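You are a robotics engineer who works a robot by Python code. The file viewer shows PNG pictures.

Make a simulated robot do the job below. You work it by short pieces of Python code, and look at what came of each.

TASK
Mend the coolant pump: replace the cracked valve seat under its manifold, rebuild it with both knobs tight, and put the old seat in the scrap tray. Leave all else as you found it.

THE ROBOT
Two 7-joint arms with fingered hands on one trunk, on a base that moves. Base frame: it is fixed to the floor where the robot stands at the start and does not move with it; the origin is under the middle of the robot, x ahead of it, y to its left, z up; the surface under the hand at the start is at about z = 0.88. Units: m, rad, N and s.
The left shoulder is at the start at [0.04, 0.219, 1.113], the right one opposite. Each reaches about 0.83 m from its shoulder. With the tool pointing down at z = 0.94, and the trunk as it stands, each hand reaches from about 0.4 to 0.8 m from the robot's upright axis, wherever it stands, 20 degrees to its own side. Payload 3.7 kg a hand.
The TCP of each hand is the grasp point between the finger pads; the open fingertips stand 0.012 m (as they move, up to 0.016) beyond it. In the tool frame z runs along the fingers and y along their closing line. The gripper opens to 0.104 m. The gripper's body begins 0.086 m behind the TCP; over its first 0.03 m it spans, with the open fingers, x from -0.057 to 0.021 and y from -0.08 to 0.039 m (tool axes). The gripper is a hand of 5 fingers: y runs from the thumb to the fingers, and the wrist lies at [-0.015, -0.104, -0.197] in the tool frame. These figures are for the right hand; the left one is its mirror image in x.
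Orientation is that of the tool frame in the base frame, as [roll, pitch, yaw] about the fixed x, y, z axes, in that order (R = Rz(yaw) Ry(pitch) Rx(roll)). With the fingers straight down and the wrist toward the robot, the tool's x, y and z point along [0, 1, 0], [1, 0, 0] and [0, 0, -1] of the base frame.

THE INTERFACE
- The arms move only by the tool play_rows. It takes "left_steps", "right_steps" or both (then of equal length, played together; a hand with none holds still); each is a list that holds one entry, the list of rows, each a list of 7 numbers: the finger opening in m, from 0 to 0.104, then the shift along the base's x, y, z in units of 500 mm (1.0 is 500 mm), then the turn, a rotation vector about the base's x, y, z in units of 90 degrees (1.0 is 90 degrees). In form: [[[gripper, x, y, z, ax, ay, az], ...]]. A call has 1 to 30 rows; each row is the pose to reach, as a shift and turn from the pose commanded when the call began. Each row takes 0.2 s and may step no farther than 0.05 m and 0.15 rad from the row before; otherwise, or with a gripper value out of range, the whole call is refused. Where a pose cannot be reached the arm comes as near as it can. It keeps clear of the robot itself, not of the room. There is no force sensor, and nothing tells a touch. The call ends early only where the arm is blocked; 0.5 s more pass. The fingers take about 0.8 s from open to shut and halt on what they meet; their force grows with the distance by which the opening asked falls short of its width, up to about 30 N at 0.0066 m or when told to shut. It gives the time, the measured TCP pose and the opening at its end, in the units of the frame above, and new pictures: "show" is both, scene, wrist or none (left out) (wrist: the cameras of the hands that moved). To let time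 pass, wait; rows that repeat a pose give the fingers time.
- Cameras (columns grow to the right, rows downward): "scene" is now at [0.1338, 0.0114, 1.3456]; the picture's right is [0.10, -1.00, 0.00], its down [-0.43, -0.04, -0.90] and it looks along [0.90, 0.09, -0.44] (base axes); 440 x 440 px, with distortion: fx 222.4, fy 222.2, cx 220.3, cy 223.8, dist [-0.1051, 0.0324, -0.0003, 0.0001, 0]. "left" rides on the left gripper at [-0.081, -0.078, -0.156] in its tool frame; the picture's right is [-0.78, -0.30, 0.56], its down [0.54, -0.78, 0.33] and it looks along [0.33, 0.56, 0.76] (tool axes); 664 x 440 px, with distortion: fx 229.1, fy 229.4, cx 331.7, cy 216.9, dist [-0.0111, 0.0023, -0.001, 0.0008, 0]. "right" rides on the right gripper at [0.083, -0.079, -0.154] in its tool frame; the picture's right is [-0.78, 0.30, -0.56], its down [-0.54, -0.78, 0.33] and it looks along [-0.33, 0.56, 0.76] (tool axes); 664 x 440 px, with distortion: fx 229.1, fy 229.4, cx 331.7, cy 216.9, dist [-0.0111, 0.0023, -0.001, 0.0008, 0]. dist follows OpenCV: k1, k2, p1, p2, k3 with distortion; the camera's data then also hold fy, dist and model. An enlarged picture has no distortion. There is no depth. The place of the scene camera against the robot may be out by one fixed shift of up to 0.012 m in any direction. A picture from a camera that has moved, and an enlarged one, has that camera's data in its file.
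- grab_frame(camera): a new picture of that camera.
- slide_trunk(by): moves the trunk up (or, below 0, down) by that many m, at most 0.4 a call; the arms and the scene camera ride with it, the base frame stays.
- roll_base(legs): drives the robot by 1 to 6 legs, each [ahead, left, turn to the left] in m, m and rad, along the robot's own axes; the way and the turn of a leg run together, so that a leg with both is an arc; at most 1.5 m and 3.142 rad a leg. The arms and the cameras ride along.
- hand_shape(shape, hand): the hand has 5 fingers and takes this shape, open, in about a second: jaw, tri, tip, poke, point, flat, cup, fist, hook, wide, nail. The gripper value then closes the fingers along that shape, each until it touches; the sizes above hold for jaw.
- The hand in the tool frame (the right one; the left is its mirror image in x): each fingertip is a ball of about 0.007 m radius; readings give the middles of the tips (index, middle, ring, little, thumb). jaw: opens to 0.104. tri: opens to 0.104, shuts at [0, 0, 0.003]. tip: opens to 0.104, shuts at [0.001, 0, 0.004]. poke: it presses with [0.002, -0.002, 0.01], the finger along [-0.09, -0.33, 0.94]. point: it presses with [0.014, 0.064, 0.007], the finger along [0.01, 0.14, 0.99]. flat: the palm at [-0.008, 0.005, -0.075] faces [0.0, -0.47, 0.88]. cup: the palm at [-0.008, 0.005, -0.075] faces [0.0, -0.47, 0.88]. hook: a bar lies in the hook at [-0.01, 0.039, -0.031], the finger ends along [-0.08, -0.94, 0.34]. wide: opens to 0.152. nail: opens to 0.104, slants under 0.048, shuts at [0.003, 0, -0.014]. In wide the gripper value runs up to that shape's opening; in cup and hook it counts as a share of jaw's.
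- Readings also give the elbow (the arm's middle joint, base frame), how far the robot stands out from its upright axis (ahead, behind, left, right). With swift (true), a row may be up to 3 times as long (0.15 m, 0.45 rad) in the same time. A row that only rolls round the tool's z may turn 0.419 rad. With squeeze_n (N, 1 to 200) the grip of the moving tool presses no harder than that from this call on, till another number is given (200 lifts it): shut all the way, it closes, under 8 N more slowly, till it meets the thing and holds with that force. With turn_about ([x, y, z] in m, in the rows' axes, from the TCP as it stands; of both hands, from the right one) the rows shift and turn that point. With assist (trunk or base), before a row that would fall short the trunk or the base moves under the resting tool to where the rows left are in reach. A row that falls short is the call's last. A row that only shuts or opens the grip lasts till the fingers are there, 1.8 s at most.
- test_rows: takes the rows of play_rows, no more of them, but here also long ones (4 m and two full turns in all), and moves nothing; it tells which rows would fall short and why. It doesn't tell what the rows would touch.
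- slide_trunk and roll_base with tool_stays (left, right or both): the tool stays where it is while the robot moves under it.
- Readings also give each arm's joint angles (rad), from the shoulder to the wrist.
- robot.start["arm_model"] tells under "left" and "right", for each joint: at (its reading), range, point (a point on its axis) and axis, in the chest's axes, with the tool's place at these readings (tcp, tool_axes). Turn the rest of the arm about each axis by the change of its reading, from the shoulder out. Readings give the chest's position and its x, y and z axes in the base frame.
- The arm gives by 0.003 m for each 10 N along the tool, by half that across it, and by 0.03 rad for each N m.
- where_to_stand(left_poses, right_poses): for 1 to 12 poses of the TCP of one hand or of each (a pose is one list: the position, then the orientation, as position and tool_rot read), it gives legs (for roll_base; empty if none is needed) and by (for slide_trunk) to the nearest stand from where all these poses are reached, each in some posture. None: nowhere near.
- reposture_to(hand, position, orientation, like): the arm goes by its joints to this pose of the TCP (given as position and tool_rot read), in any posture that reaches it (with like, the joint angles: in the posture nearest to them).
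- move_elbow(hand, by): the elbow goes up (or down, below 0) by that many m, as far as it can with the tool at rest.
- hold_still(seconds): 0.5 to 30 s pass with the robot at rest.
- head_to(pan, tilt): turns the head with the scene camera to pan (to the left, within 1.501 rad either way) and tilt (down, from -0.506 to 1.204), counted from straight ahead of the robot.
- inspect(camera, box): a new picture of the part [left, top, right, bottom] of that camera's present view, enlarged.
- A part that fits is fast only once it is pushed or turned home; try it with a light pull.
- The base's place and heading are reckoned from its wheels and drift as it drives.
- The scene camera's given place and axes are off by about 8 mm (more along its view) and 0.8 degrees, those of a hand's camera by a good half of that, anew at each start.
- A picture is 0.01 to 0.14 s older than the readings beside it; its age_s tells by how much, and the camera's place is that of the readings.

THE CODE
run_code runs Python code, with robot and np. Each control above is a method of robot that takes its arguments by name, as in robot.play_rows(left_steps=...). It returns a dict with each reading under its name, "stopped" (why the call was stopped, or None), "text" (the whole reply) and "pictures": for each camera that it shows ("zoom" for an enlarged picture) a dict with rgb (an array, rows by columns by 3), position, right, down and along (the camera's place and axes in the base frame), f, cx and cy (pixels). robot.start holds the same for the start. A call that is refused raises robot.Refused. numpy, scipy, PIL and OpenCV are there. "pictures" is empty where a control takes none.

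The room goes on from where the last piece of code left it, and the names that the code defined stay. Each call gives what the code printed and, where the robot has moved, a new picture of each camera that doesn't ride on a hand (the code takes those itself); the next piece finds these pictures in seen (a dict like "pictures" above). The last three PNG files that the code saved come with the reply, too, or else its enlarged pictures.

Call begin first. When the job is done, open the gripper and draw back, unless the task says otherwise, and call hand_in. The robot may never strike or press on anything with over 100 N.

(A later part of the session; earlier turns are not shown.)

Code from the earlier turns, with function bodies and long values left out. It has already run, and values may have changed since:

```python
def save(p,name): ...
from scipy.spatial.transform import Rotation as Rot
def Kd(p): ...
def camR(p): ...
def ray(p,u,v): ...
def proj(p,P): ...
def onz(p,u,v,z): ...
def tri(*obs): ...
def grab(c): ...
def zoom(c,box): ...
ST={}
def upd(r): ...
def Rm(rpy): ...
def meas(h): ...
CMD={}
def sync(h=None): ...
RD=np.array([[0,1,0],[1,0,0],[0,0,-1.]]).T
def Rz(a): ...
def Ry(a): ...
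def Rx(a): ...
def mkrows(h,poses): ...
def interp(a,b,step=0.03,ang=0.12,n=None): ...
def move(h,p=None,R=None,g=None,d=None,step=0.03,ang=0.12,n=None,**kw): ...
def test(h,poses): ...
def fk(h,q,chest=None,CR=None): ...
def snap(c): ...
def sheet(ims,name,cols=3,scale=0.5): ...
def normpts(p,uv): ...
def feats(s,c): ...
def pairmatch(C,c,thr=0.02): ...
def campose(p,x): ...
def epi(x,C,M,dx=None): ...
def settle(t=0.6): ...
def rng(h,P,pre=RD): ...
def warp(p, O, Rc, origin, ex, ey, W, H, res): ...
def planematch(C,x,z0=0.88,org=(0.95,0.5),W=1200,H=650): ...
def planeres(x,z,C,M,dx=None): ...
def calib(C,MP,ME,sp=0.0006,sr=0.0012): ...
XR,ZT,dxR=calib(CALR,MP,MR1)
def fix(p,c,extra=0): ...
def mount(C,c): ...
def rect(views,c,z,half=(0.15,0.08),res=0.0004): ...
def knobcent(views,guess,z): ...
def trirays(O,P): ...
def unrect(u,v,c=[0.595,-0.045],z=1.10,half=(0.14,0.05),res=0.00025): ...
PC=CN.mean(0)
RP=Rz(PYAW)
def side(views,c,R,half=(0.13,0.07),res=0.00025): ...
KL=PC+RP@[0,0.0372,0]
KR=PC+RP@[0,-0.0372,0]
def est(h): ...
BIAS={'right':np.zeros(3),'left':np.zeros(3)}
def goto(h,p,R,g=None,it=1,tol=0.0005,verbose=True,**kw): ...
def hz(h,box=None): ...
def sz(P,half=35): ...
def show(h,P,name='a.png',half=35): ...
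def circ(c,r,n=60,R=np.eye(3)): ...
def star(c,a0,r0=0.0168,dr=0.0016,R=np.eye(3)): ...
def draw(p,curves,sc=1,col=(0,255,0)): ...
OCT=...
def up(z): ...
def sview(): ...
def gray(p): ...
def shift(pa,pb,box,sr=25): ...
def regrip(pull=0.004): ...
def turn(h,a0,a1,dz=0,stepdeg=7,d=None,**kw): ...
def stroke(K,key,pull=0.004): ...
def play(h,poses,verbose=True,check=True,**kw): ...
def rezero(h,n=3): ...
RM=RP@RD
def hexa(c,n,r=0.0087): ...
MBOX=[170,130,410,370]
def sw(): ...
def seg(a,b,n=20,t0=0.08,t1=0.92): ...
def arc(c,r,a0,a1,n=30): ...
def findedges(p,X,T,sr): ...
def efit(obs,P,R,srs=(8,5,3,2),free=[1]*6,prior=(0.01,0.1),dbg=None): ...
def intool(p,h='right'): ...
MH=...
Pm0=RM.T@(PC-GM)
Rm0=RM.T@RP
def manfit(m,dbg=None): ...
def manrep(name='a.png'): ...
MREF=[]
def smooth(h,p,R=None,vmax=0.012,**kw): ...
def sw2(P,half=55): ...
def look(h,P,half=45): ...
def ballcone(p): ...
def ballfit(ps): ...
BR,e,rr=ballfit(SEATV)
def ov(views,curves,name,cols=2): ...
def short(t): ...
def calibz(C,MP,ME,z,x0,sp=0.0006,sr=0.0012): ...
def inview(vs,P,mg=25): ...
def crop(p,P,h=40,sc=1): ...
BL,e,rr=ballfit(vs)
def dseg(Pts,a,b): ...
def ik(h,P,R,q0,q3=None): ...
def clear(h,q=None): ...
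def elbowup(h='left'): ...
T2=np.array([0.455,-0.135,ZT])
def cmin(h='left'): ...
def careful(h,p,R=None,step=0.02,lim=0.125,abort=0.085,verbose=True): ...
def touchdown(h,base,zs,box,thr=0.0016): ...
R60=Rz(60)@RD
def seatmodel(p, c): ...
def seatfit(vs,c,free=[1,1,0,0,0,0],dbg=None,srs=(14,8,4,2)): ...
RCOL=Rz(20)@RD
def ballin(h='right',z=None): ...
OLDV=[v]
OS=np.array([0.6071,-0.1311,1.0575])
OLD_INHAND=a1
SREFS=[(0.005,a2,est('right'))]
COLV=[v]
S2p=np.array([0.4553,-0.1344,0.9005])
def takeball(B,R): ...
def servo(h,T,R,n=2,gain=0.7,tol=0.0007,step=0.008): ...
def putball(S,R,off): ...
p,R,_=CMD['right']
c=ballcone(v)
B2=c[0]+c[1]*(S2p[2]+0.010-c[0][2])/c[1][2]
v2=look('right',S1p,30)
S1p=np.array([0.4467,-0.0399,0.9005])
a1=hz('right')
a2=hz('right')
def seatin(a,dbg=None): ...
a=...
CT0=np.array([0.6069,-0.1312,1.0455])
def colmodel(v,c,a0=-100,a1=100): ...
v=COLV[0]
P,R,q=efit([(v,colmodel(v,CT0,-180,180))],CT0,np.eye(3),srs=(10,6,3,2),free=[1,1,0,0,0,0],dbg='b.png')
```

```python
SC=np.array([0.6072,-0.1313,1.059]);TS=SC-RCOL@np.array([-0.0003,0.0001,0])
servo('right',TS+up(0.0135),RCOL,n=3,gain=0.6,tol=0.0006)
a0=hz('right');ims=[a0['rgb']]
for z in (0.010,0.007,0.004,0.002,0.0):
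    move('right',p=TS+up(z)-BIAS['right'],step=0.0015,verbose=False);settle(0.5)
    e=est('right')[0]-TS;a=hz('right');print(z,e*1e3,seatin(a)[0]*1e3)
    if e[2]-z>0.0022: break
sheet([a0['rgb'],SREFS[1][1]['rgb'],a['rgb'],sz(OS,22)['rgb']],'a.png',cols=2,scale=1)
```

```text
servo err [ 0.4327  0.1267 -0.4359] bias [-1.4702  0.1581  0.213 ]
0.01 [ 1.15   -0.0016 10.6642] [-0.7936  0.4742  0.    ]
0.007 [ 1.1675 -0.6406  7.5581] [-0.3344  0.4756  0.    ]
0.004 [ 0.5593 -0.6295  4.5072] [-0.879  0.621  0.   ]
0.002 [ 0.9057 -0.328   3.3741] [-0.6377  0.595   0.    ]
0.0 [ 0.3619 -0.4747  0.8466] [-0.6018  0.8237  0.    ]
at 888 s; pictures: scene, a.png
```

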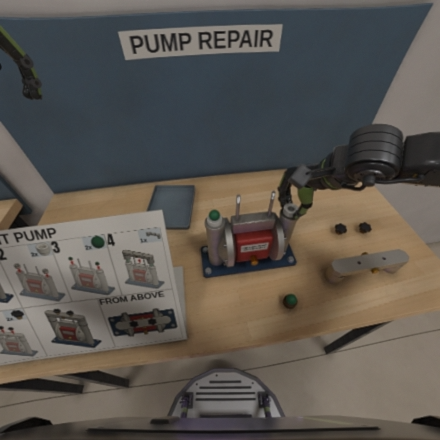

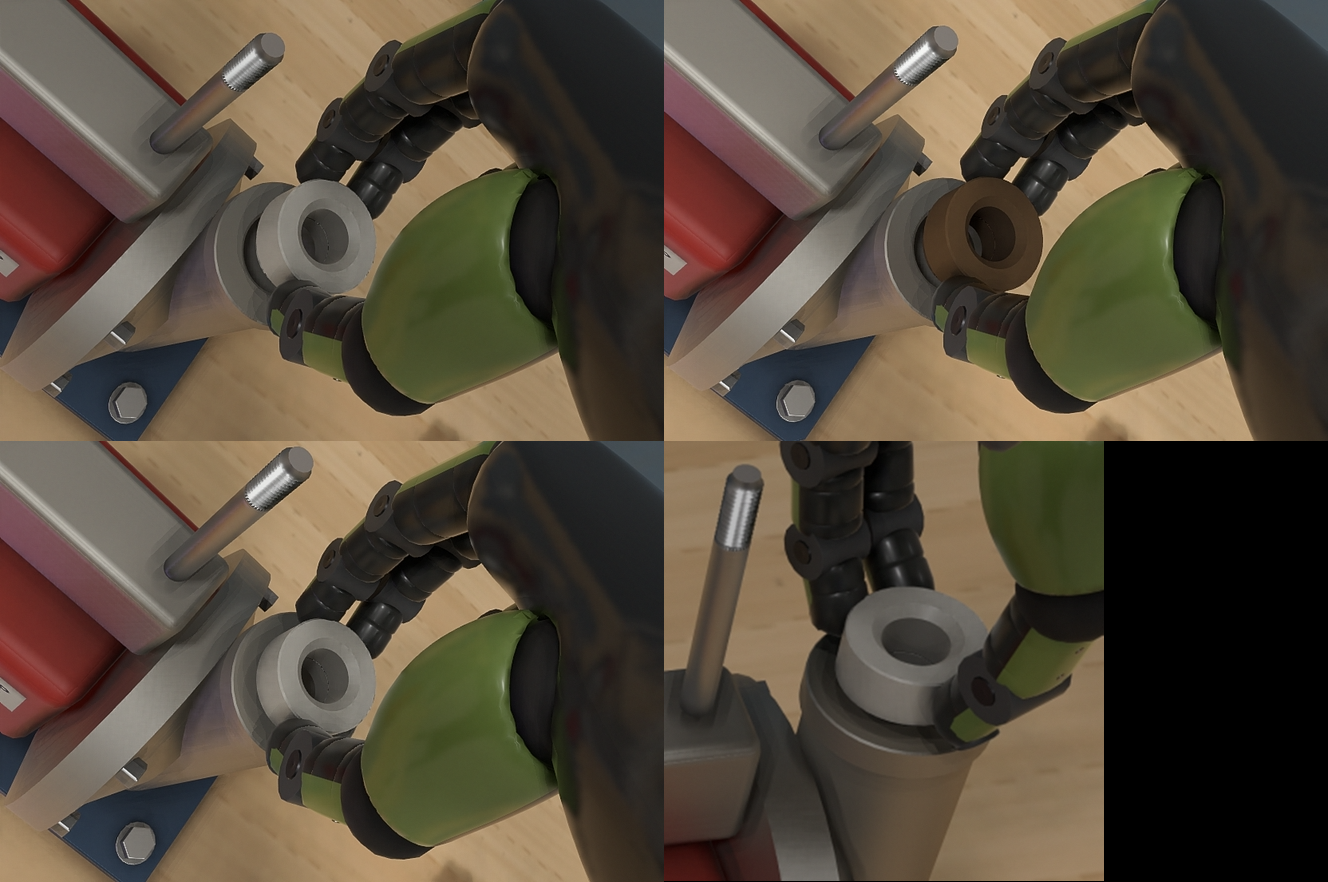

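```python
for z in (-0.0015,-0.003,-0.0045):
    move('right',p=TS+up(z)-BIAS['right'],step=0.0015,verbose=False);settle(0.5)
    e=est('right')[0]-TS;a=hz('right');print(z,e*1e3,seatin(a)[0]*1e3)
    if e[2]-z>0.002: break
move('right',d=up(0.0015),verbose=False)
p,R,_=CMD['right']
play('right',[(p,R,g) for g in (0.0,0.028,0.033,0.038,0.045,0.052)]);settle(0.6)
a1=hz('right')
move('right',d=up(0.052),step=0.012,verbose=False);settle(0.6)
v=look('right',OS-up(0.005),32);NEWV=[v];print(seatfit([v],OS,srs=(8,4,2))[::2])
sheet([a1['rgb'],sz(OS,22)['rgb'],v['rgb'],OLDV[-1]['rgb']],'a.png',cols=2,scale=1)
```

```text
-0.0015 [ 1.1435 -0.4749 -0.4962] [-0.5466  0.7073  0.    ]
-0.003 [-0.2187 -0.7812 -1.291 ] [-1.0125  1.1767  0.    ]
-0.0045 [-0.388  -0.6585 -1.4879] [-1.2925  1.3844  0.    ]
right at [ 0.6068 -0.1322  1.0562] err [-0.0017 -0.001   0.0004] rerr [0.0019 0.0035 0.0021] gap 0.0513 t 893.8
(array([ 0.6089, -0.1319,  1.0575]), (0.25, 88, 90))
at 896 s; pictures: scene, a.png
```

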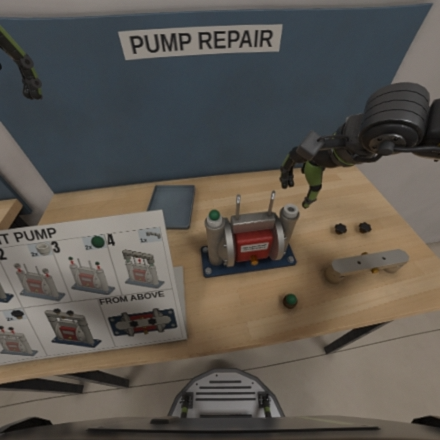

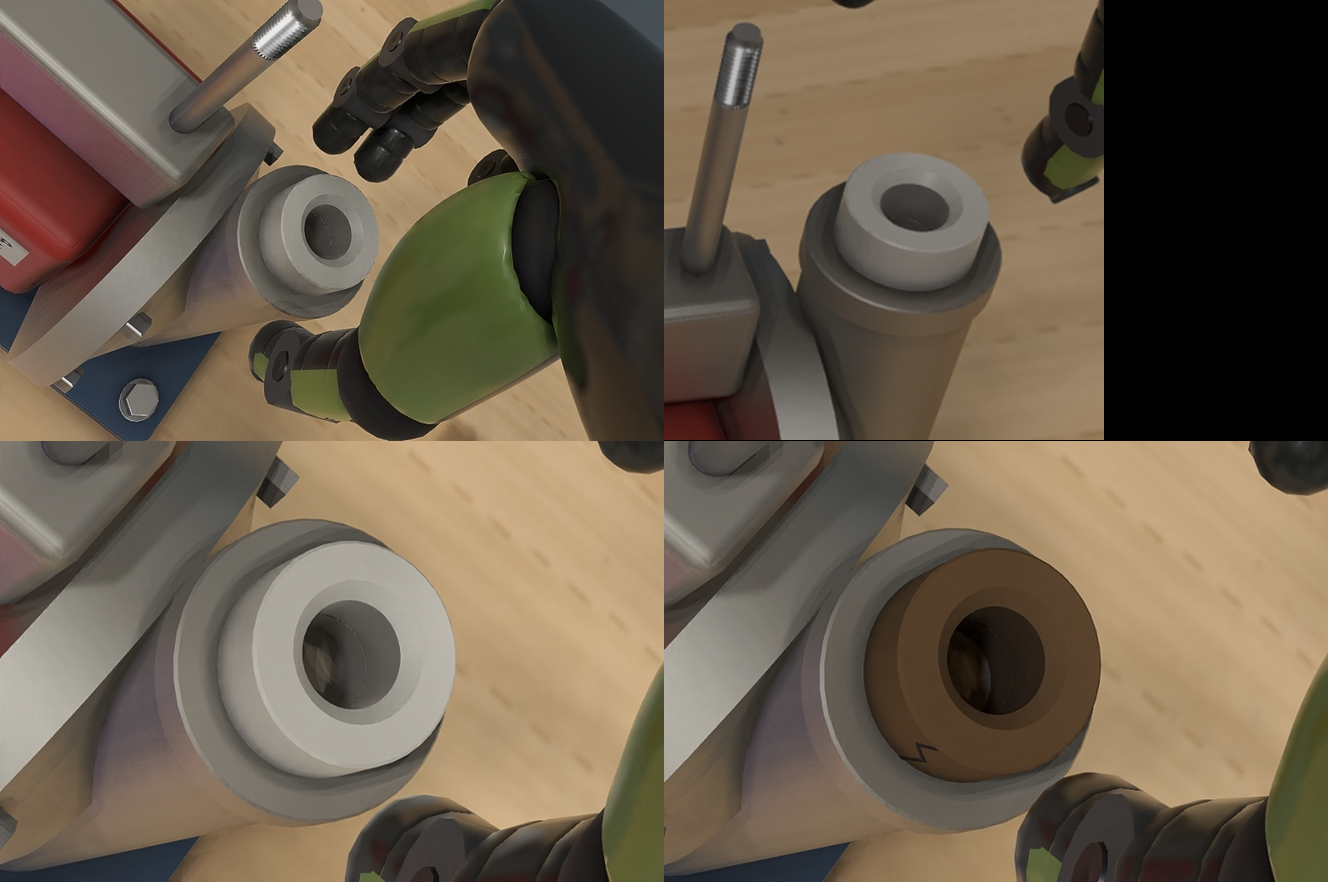

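```python
move('right',p=[0.61,-0.135,1.15],verbose=False)
move('right',p=[0.70,-0.12,1.16],R=Rz(-50)@RD,step=0.03,verbose=False);settle(0.6)
v1=look('right',OS-up(0.005),32);v2=look('right',BL-up(0.012),40)
move('right',p=[0.62,-0.16,1.15],R=Rz(35)@Ry(-25)@RD,step=0.03,verbose=False);settle(0.6)
v3=look('right',OS-up(0.005),32);v4=look('right',BL-up(0.012),30)
NEWV+=[v1,v3];print(seatfit(NEWV,OS,[1,1,1,0,0,0],srs=(10,6,4,3))[::2])
sheet([x['rgb'] for x in(v1,v2,v3,v4)],'b.png',cols=2,scale=1)
smooth('right',T2+up(0.29),R60,vmax=0.03,verbose=False)
move('right',g=0.046,verbose=False)
B2=np.array([0.4552,-0.1358,0.9105])
smooth('right',B2+up(0.05),R60,vmax=0.025,verbose=False)
bt=takeball(B2,R60)
```

```text
(array([ 0.6082, -0.1318,  1.0588]), (0.68, 142, 270))
right goto err [0.0441 0.571  0.4726] rot [-0.856   5.9833 -3.1776] bias [-1.5444  0.7027  0.5277] gap 0.0457
ball [ 0.4552 -0.1358  0.9105] [ 0.4552 -0.1358  0.9105]
right goto err [-0.3109 -0.4363  1.5725] rot [-0.397   6.5377 -2.2245] bias [-1.5444  0.7027  0.5277] gap 0.0457
in tool [-0.6631  0.5631  5.1725]
right at [ 0.4566 -0.134   0.9145] err [-0.0011  0.0026  0.0025] rerr [ 0.0004  0.0079 -0.003 ] gap 0.019 t 917.4
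held [ 0.4234 -0.2841  4.481 ] [[0.0076, 0.0148, 0.0033], [-0.009, 0.0146, 0.0037], [-0.0248, -0.0066, -0.0622], [-0.0356, -0.008, -0.0679], [0.0001, -0.0187, 0.0033]]
lifted [ 0.546  -0.3076  4.481 ]
at 920 s; pictures: scene, b.png, a.png
```

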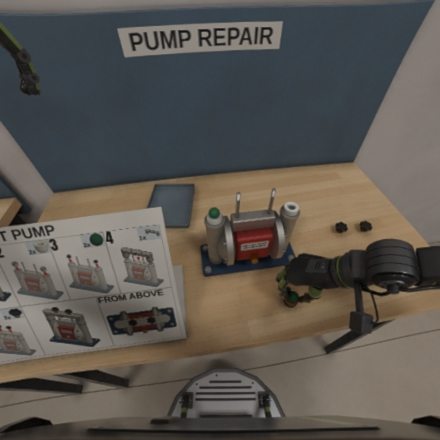

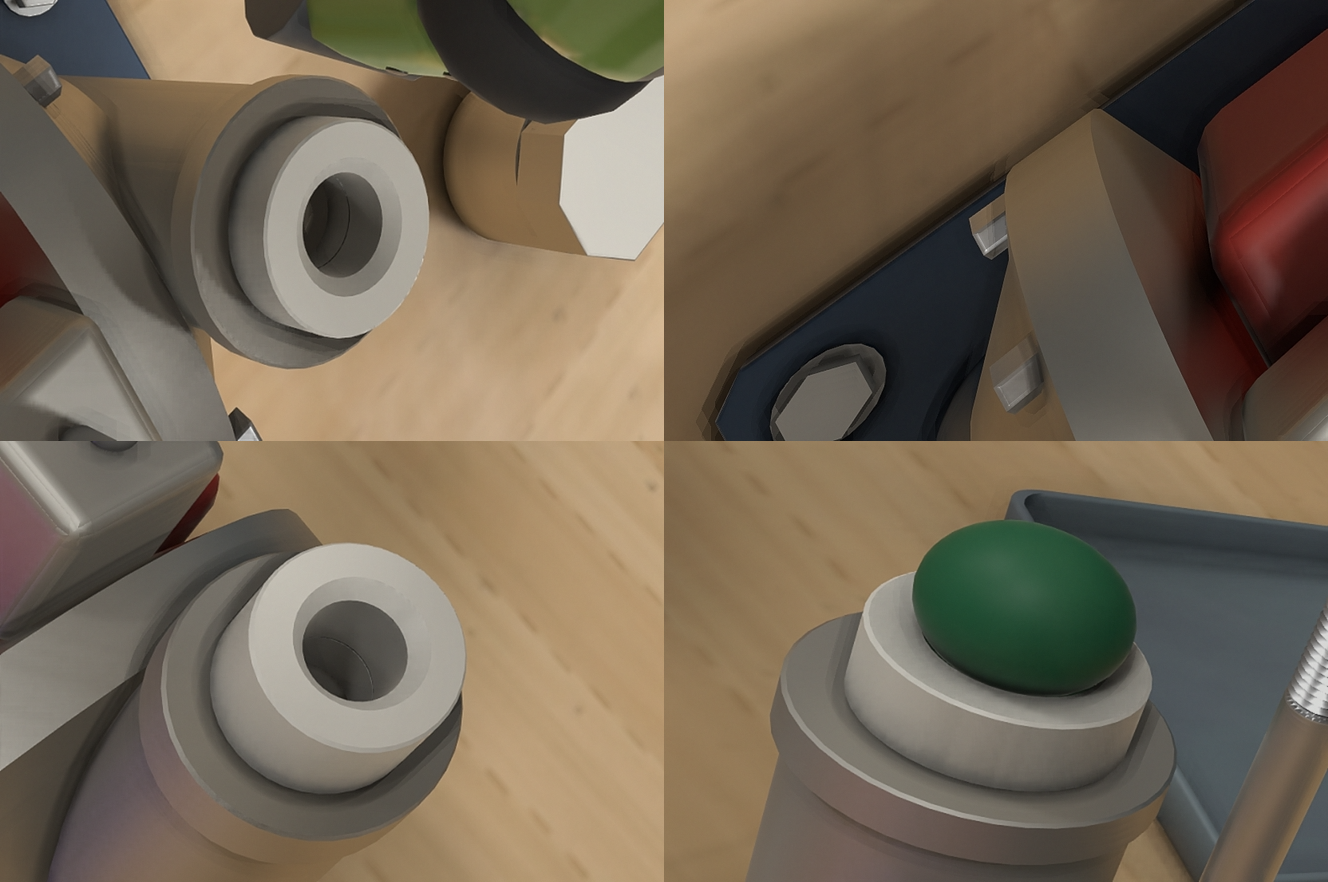

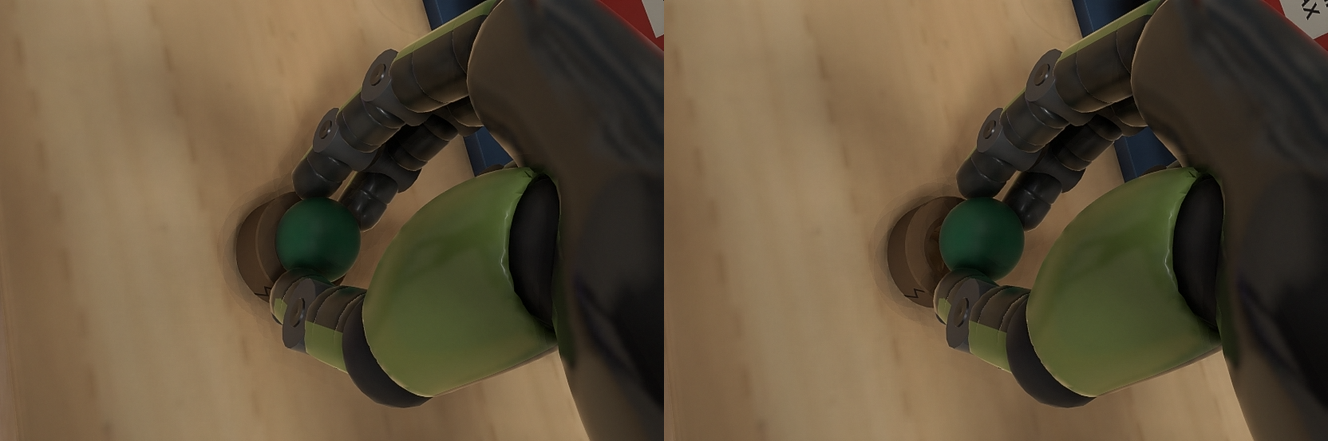

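```python
move('right',d=up(0.025),step=0.01,verbose=False)
smooth('right',T2+up(0.29),R60,vmax=0.02,verbose=False)
SN=np.array([0.6079,-0.1317,1.058])
smooth('right',[SN[0],SN[1],1.16],RCOL,vmax=0.02,verbose=False)
smooth('right',SN+up(0.04),RCOL,vmax=0.015,verbose=False)
a=hz('right');c=ballcone(intool(a));bt2=c[0]+c[1]*(bt[2]-c[0][2])/c[1][2];print(bt2*1e3)
a0=putball(SN,RCOL,bt2)
sheet([a0['rgb'],sz(SN,22)['rgb']],'a.png',cols=2,scale=1)
```

```text
[ 0.9866 -0.5471  4.481 ]
servo err [0.3956 0.248  0.8081] bias [-1.1591  0.7539  1.0927]
[-0.1067 -0.372   2.5323]
[ 0.7067 -1.0041  0.0325]
at 936 s; pictures: scene, a.png
```

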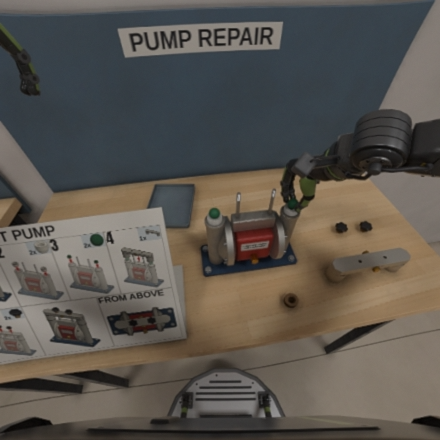

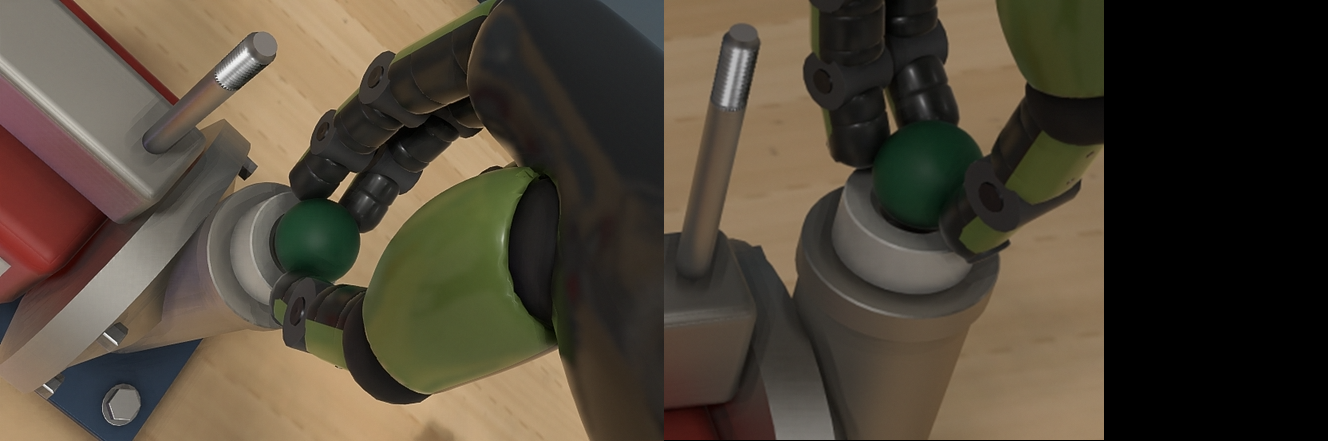

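```python
move('right',d=[-0.0004,0.0007,-0.0012],verbose=False,n=2);settle(0.5);a0=hz('right');print(est('right')[0])
p,R,_=CMD['right']
play('right',[(p,R,g) for g in (0.0,0.021,0.025,0.029,0.035,0.046)]);settle(1.0)
a=hz('right')
move('right',d=up(0.04),step=0.01,verbose=False);settle(0.5)
v=look('right',BR,32);c=ballcone(v);print(c[0]+c[1]*(BR[2]-c[0][2])/c[1][2],BR)
sheet([a0['rgb'],a['rgb'],v['rgb'],sz(PC-up(0.03),60)['rgb']],'a.png',cols=2,scale=1)
```

```text
[ 0.6076 -0.1311  1.0721]
right at [ 0.6086 -0.1313  1.0708] err [-0.001   0.001   0.0017] rerr [ 0.0031 -0.0027  0.0031] gap 0.0428 t 939.4
[ 0.6066 -0.1314  1.0675] [ 0.6067 -0.1313  1.0675]
at 942 s; pictures: scene, a.png
```

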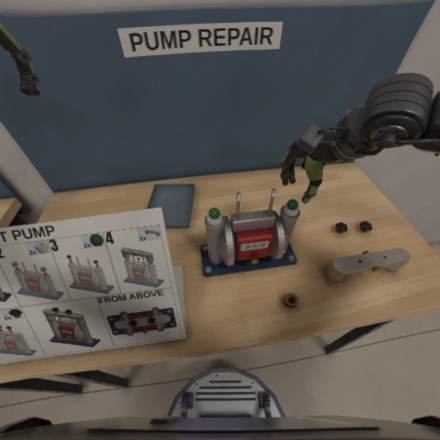

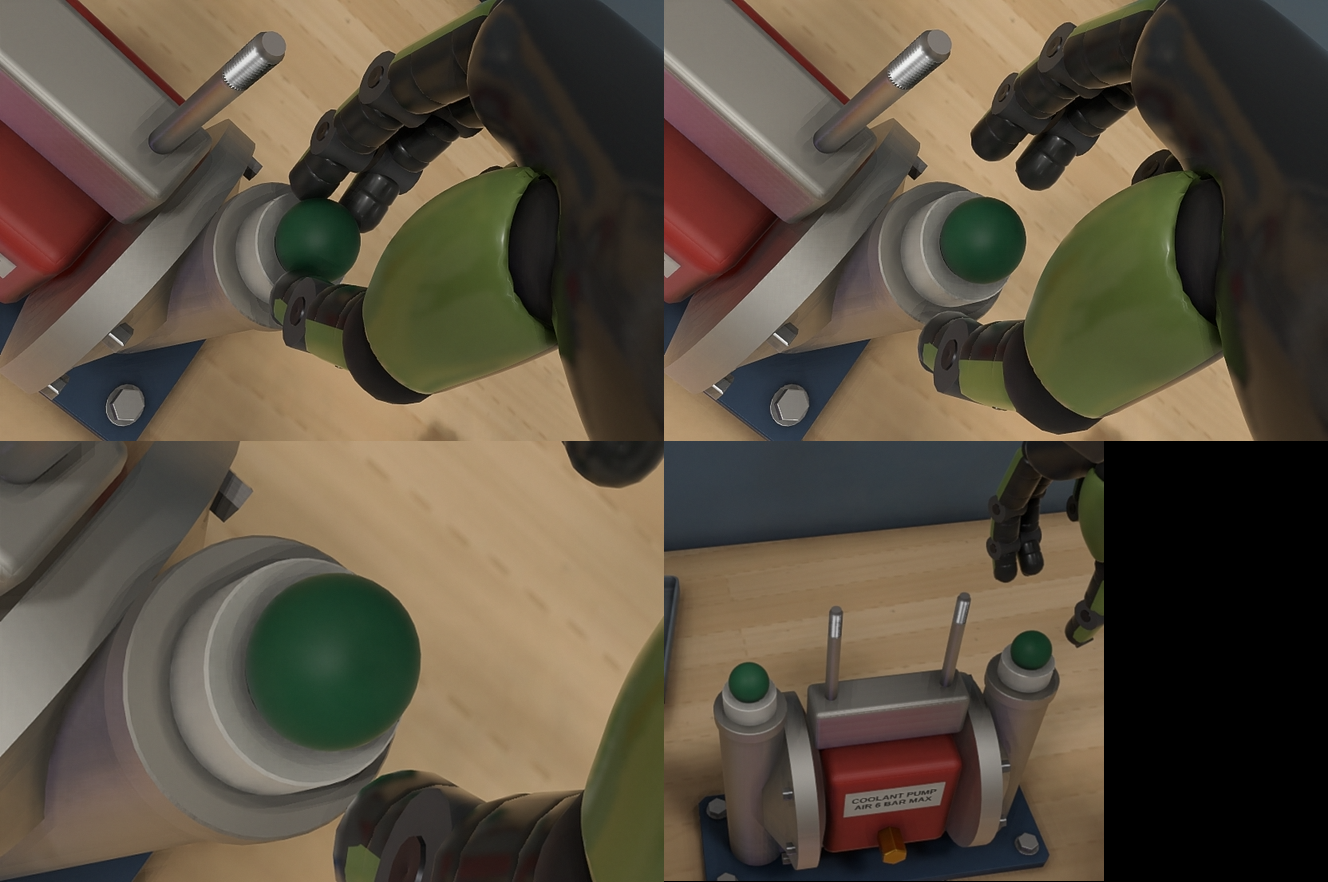

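```python
move('right',p=[0.61,-0.14,1.17],step=0.02,verbose=False)
smooth('right',[0.56,-0.33,1.15],RM,vmax=0.03,verbose=False)
upd(robot.hand_shape(shape='tip',hand='right'));CMD['right'][2]=0.104
move('right',g=0.08,verbose=False)
MV=[]
MP0=np.array([0.5385,-0.357,ZT+0.057])
for p,R in [([0.58,-0.42,1.06],Rz(8)@Ry(15)),([0.54,-0.40,1.04],Rz(-35)),([0.539,-0.358,1.0],Rz(8))]:
    move('right',p=p,R=R@RD,step=0.03,verbose=False);settle(0.6)
    MV.append(look('right',MP0,80))
def octmodel(v,P,R):
    S=[seg(OCT[i],OCT[i+1],24 if i in(3,7) else 6) for i in range(8)]+[arc([0,0.0372,0],0.005,0,330,12),arc([0,-0.0372,0],0.005,0,330,12)]
    return np.vstack(S)
P,R,q=efit([(v,octmodel(v,MP0,RP)) for v in MV],MP0,RP,srs=(12,8,4,2),free=[1,1,1,0,0,1],dbg='a.png');print(P,Rot.from_matrix(R).as_euler('xyz',degrees=True),q)
MPp,MPR=P,R
```

```text
[ 0.5389 -0.3573  0.9378] [0.     0.     8.2537] (0.42, 231, 324)
at 955 s; pictures: scene, a.png
```

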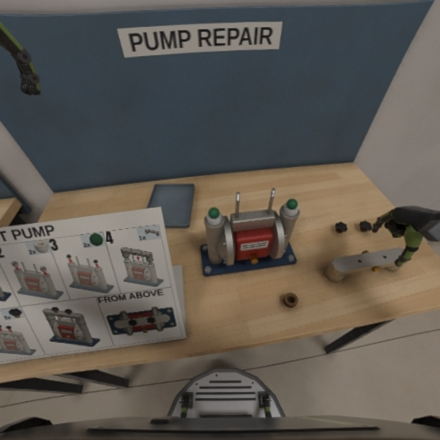

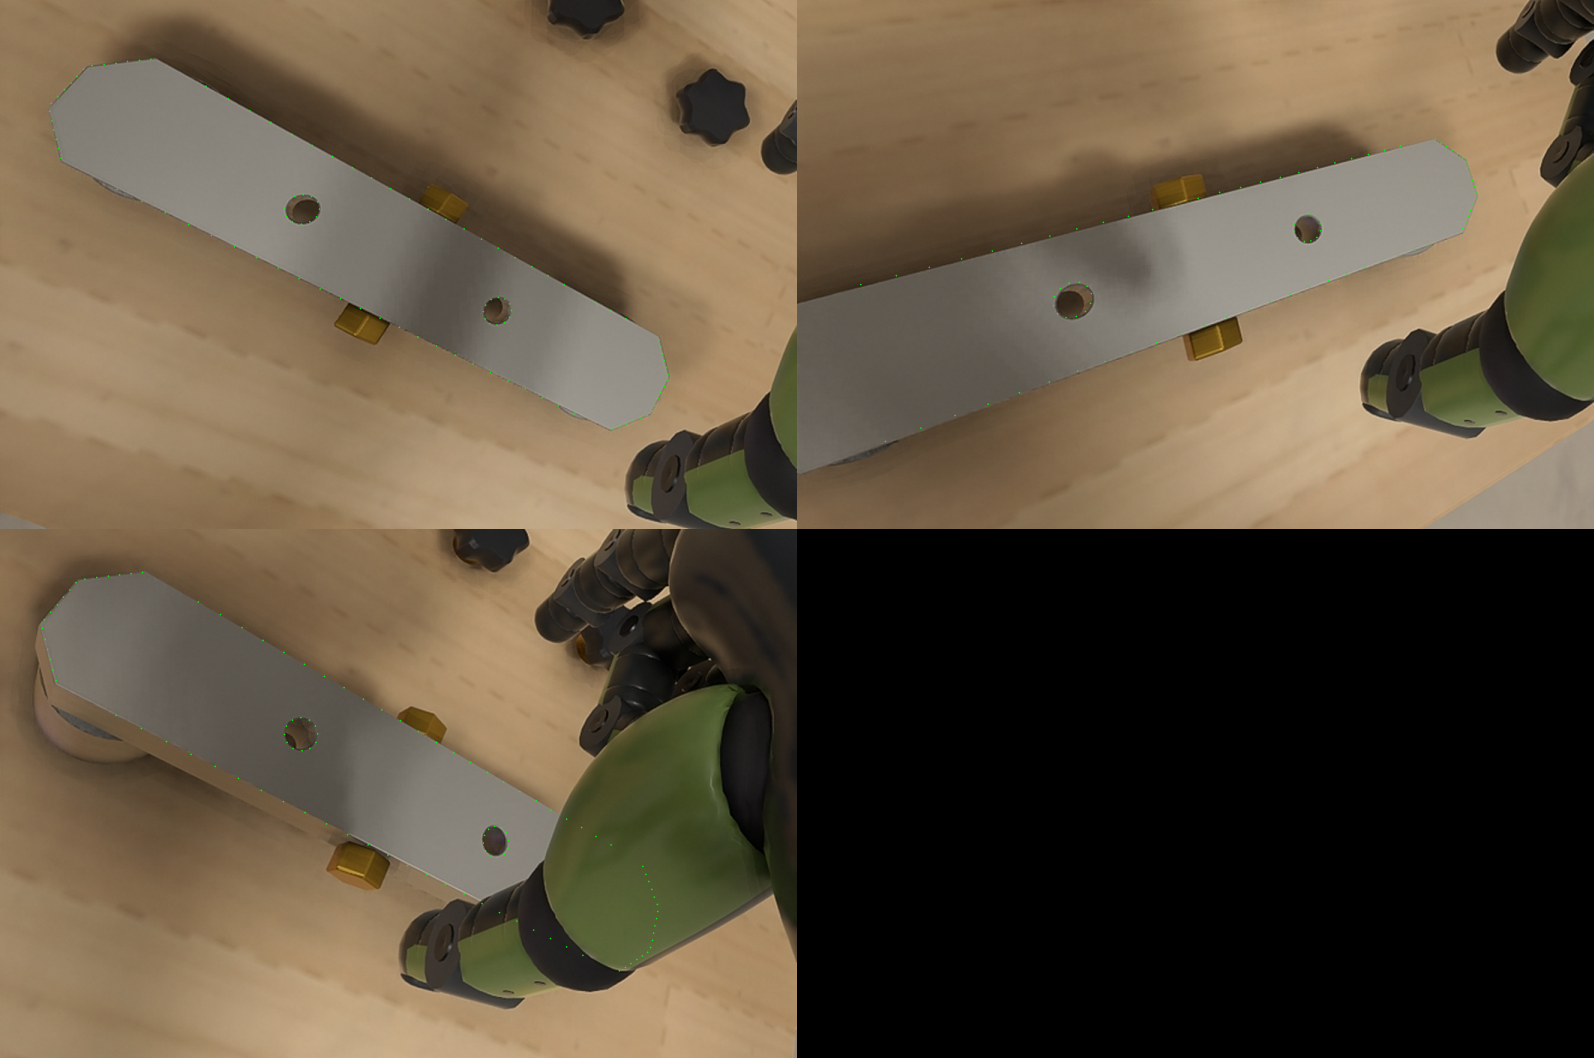

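```python
RG=MPR@RD;G=MPp+up(-0.0068)+MPR@[0,0.0003,0]
servo('right',G+up(0.025),RG,n=1,step=0.012)
servo('right',G,RG,n=2,step=0.007)
move('right',g=0.066,verbose=False)
move('right',g=0.0,squeeze_n=16,verbose=False)
for i in range(2):
    settle(1.0);print(ST['right_fingertips'][0],ST['right_fingertips'][4],(est('right')[0]-G)*1e3,ST['right_finger_gap'])
MH2=np.vstack([MH,arc([0,0.0372,0],0.005,0,330,16)])
def manfit(m,dbg=None): return efit([(intool(m),MH2)],Pm0,Rm0,dbg=dbg)
def mrep():
    m=hz('right',MBOX);P,R,q=manfit(m);print('  in hand',(RM@P)*1e3,np.degrees(Rot.from_matrix(RM@R@RP.T).as_rotvec()@RP),q,ST['right_fingertips'][0],ST['right_fingertips'][4]);return m,P,R
m0,_,_=mrep()
move('right',d=up(0.012),step=0.002,verbose=False);settle(0.6)
m1,_,_=mrep();print((est('right')[0]-G)*1e3)
sheet([m0['rgb'],m1['rgb']],'a.png',cols=2,scale=1)
```

```text
servo err [-0.4265 -0.4343  0.6582] bias [-1.2674 -0.3122  1.5575]
servo err [ 0.8264  0.0951 -0.4361] bias [-2.1392 -0.6798  0.2785]
[-0.0001, 0.0322, 0.0046] [-0.0005, -0.035, 0.0036] [ 0.6415 -0.1077 -0.5836] 0.0509
[-0.0001, 0.0322, 0.0046] [-0.0005, -0.035, 0.0036] [ 0.7045 -0.0516 -0.5723] 0.0509
  in hand [-1.5261  0.0352  7.7391] [-0.6719 -0.1018 -0.2447] (0.23, 130, 140) [-0.0001, 0.0322, 0.0046] [-0.0005, -0.035, 0.0036]
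  in hand [-1.5125  0.2742  7.145 ] [-0.4401  0.0092 -0.0796] (0.22, 131, 140) [-0.0001, 0.0322, 0.0046] [-0.0005, -0.035, 0.0036]
[ 0.9358  0.5651 13.1483]
at 969 s; pictures: scene, a.png
```

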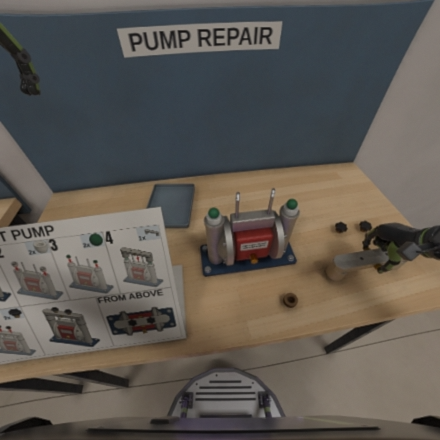

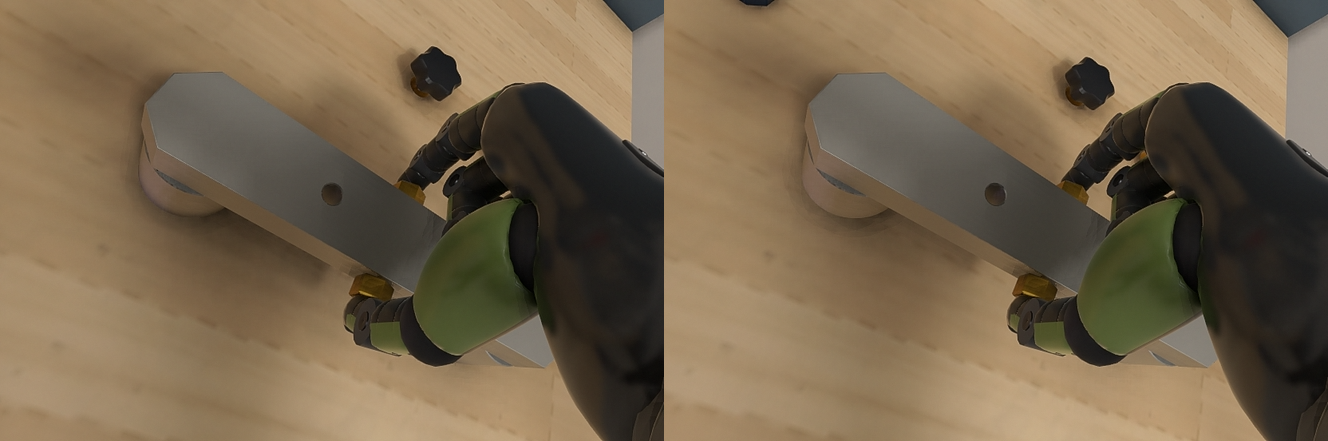

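```python
r=upd(robot.head_to(pan=-0.1,tilt=0.65))
smooth('right',[G[0],G[1],1.195],vmax=0.02,verbose=False)
smooth('right',[PC[0],PC[1],1.195],RM,vmax=0.02,verbose=False)
smooth('right',PC+up(0.060),RM,vmax=0.012,verbose=False);settle(0.6)
m,P,R=mrep();print((est('right')[0]-PC)*1e3)
TM=PC+np.array([0.0010,0,-0.0060])
servo('right',TM+up(0.046),RM,n=2,gain=0.6,step=0.005)
m,P,R=mrep();s=sw()
sheet([m['rgb'],s['rgb'],MREF[2][0]['rgb'],MREF[2][1]['rgb']],'a.png',cols=2,scale=1)
```

```text
in hand [-1.7424  0.4529  6.6303] [-1.1833 -0.1755 -0.4038] (0.18, 124, 140) [-0.0001, 0.0322, 0.0046] [-0.0001, -0.0351, 0.0025]
[-2.9684  0.1622 60.0008]
servo err [-0.3109 -0.9213 -2.2859] bias [-1.7725  0.3397  0.9689]
  in hand [-1.736   0.4236  6.705 ] [-1.2624  0.0216 -0.3469] (0.2, 125, 140) [-0.0001, 0.0322, 0.0046] [-0.0001, -0.0351, 0.0025]
at 986 s; pictures: scene, a.png
```

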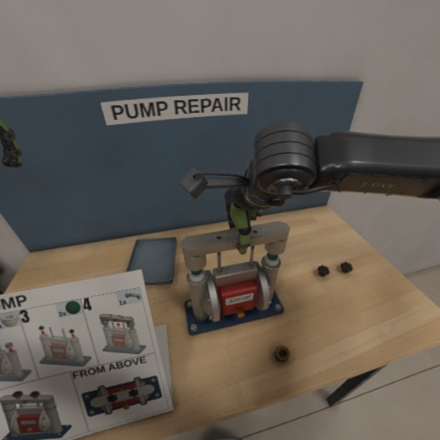

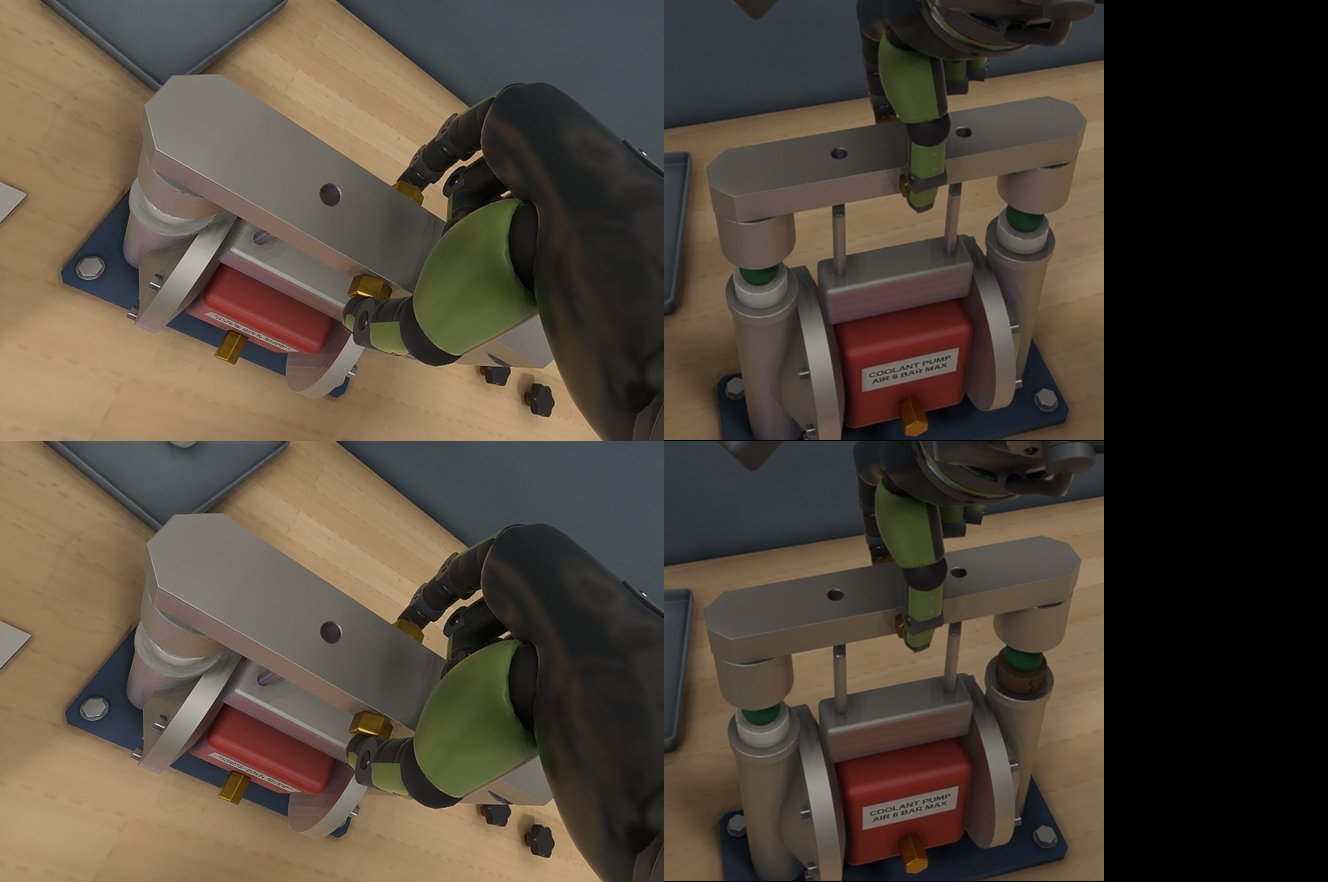

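```python
move('right',d=[0.0003,0.0010,0],verbose=False);settle(0.5);print((est('right')[0]-TM)*1e3)
z0=CMD['right'][0][2]+BIAS['right'][2]-TM[2]
def lower(zs,thr=0.003):
    for z in zs:
        p=CMD['right'][0].copy();p[2]=TM[2]+z-BIAS['right'][2]
        move('right',p=p,step=0.0015,verbose=False);settle(0.5);e=est('right')[0]-TM;print(z,e*1e3,end='');m,P,R=mrep()
        if e[2]-z>thr: print('blocked');break
    s=sw();sheet([m['rgb'],s['rgb']],'a.png',cols=2,scale=1)
lower((0.039,0.035,0.032,0.029,0.026),thr=0.0018)
```

```text
[-1.6128  0.4266 46.164 ]
0.039 [ 1.2357  0.3051 37.629 ]  in hand [-1.7464  0.5514  6.6286] [-1.0816 -0.0348 -0.6428] (0.14, 126, 140) [-0.0001, 0.0322, 0.0046] [0.0009, -0.0347, 0.0028]
0.035 [ 1.134   0.5474 35.1808]  in hand [-1.6836  0.5056  6.4527] [-0.957  -0.2481 -0.5794] (0.13, 128, 140) [-0.0001, 0.0322, 0.0046] [0.0009, -0.0347, 0.0028]
0.032 [ 0.9668  0.5455 32.895 ]  in hand [-1.6618  0.3645  6.4827] [-0.3522 -0.1295 -0.5007] (0.19, 128, 140) [-0.0001, 0.0322, 0.0046] [0.0009, -0.0347, 0.0028]
0.029 [ 0.6605 -0.4236 30.4708]  in hand [-1.5365 -0.4017  6.5627] [ 3.5033  0.3912 -0.3733] (0.24, 129, 140) [0.0, 0.0311, 0.0039] [0.0012, -0.0354, 0.0028]
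0.026 [ 1.179   0.5836 26.3185]  in hand [-1.7557  0.4527  6.48  ] [-1.2744  0.1328 -0.2576] (0.22, 122, 140) [0.0, 0.0311, 0.0039] [0.0012, -0.0354, 0.0028]
at 994 s; pictures: scene, a.png
```

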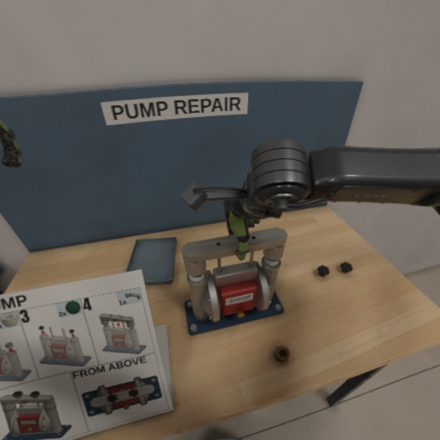

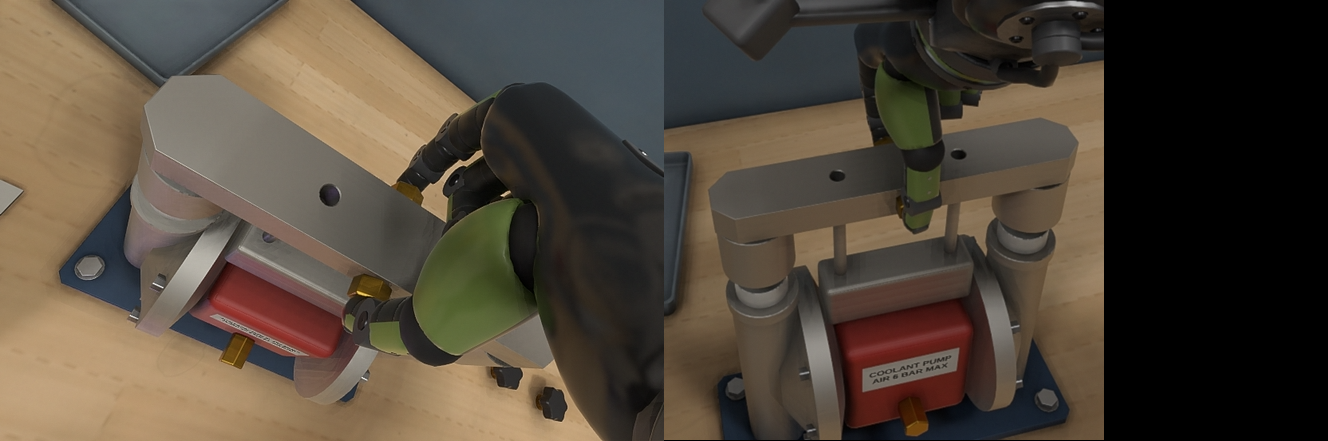

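```python
move('right',d=[-0.0007,-0.0002,0],verbose=False)
lower((0.021,0.016,0.013,0.010,0.007,0.004),thr=0.0025)
```

```text
0.021 [-0.4909 -0.1098 20.9531]  in hand [-1.582   0.4671  6.2449] [-0.2004  0.2038 -0.3981] (0.22, 121, 140) [0.0003, 0.0318, 0.0044] [0.0012, -0.0354, 0.0028]
0.016 [-0.1661  1.0289 17.1372]  in hand [-1.6623  0.5986  6.3811] [-1.64    0.2172 -0.2123] (0.22, 122, 140) [0.0003, 0.0318, 0.0044] [0.0012, -0.0354, 0.0028]
0.013 [-0.3203 -0.2073 15.227 ]  in hand [-1.4136  0.6005  6.436 ] [-0.9332 -0.0367 -0.0905] (0.22, 124, 140) [0.0003, 0.0318, 0.0044] [0.0012, -0.0354, 0.0028]
0.01 [-0.9722 -0.2551 10.3977]  in hand [-1.4375  0.6023  6.6247] [-1.0381  0.1705  0.0181] (0.22, 122, 140) [0.0013, 0.0322, 0.0042] [0.0012, -0.0354, 0.0028]
0.007 [-0.565   0.2107  6.8372]  in hand [-1.391   0.5874  6.2526] [-1.821  -0.0592  0.0173] (0.16, 125, 140) [0.0, 0.0317, 0.0044] [0.0012, -0.0354, 0.0028]
0.004 [-0.7811  0.1095  4.567 ]  in hand [-1.5213  0.722   6.1582] [-2.1867  0.2    -0.0722] (0.22, 118, 140) [0.0, 0.0317, 0.0044] [0.0012, -0.0354, 0.0028]
at 1002 s; pictures: scene, a.png
```

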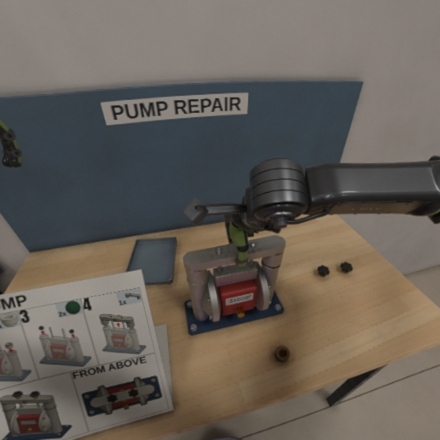

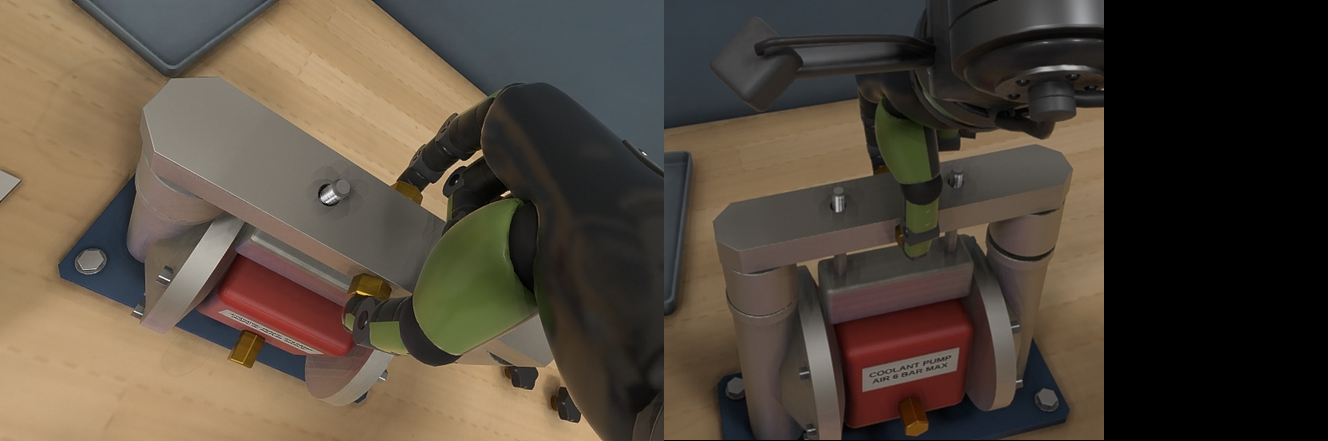

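```python
lower((0.002,0.0,-0.002,-0.0035),thr=0.003)
```

```text
0.002 [0.0169 1.0798 1.729 ]  in hand [-1.5183  0.5187  5.9451] [-1.1451  0.0458 -0.2102] (0.23, 120, 140) [0.0, 0.0317, 0.0044] [0.0012, -0.0354, 0.0028]
0.0 [-0.2896  0.7429  1.2192]  in hand [-1.5888  0.4978  6.2219] [-0.8688 -0.0248 -0.2935] (0.24, 118, 140) [0.0, 0.0317, 0.0044] [0.0012, -0.0354, 0.0028]
-0.002 [-0.2284  0.7913  0.9192]  in hand [-1.5718  0.6072  6.4572] [-1.0892  0.1905 -0.3811] (0.21, 114, 140) [0.0, 0.0317, 0.0044] [0.0012, -0.0354, 0.0028]
-0.0035 [0.0019 0.5241 0.9454]  in hand [-1.378   0.7112  6.8832] [-1.2638  0.2624 -0.4577] (0.22, 119, 140) [0.0, 0.0317, 0.0044] [0.0012, -0.0354, 0.0028]
blocked
at 1006 s; pictures: scene, a.png
```

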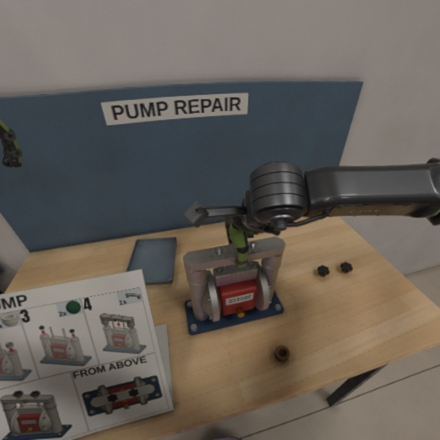

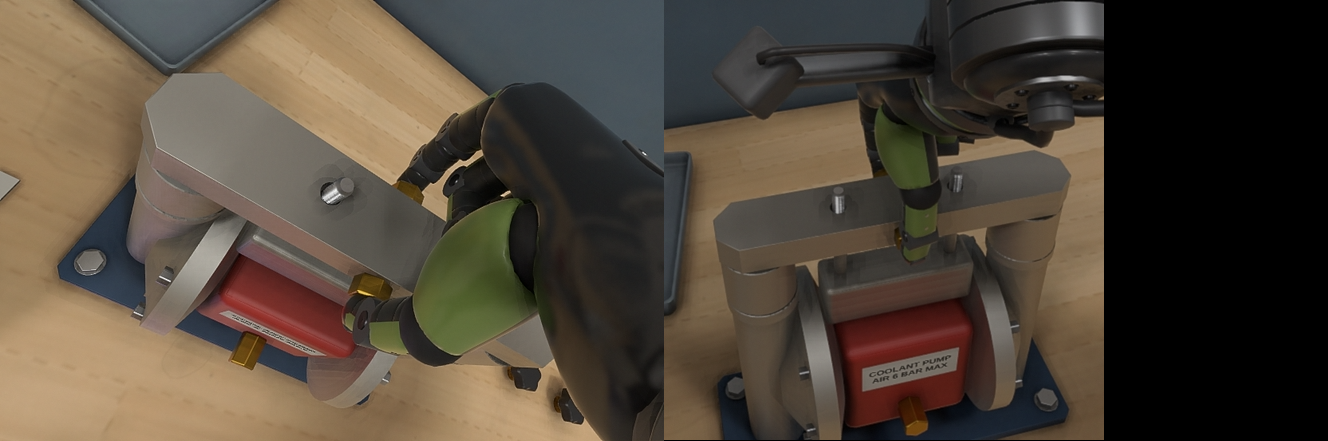

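```python
move('right',d=up(0.003),verbose=False)
p,R,_=CMD['right']
play('right',[(p,R,g) for g in (0.0,0.052,0.056,0.06,0.066,0.075,0.08)],verbose=False);settle(0.5)
move('right',d=up(0.07),step=0.012,verbose=False)
upd(robot.hand_shape(shape='tri',hand='right'));CMD['right'][2]=0.104
move('right',g=0.056,verbose=False)
MV2=[]
for p,R in [([0.60,-0.06,1.18],Rz(8)),([0.64,-0.12,1.19],Rz(0)@Ry(20)),([0.58,-0.09,1.19],Rz(-60)),([0.59,-0.08,1.18],Rz(35)@Ry(-20))]:
    move('right',p=p,R=R@RD,step=0.03,verbose=False);settle(0.6)
    MV2.append(look('right',PC,85))
P,R,q=efit([(v,octmodel(v,PC,RP)) for v in MV2],PC,RP,srs=(8,4,3,2));print((P-PC)*1e3,Rot.from_matrix(R).as_euler('xyz',degrees=True),q)
cv=[OCT@RP.T+PC,circ(KL+up(0.015),0.003),circ(KR+up(0.015),0.003),circ(KL,0.005),circ(KR,0.005)]
ov(MV2,cv,'a.png')
```

```text
[-0.2803  0.2188  2.1244] [0.3129 0.8278 7.9186] (0.49, 307, 432)
at 1024 s; pictures: scene, a.png
```

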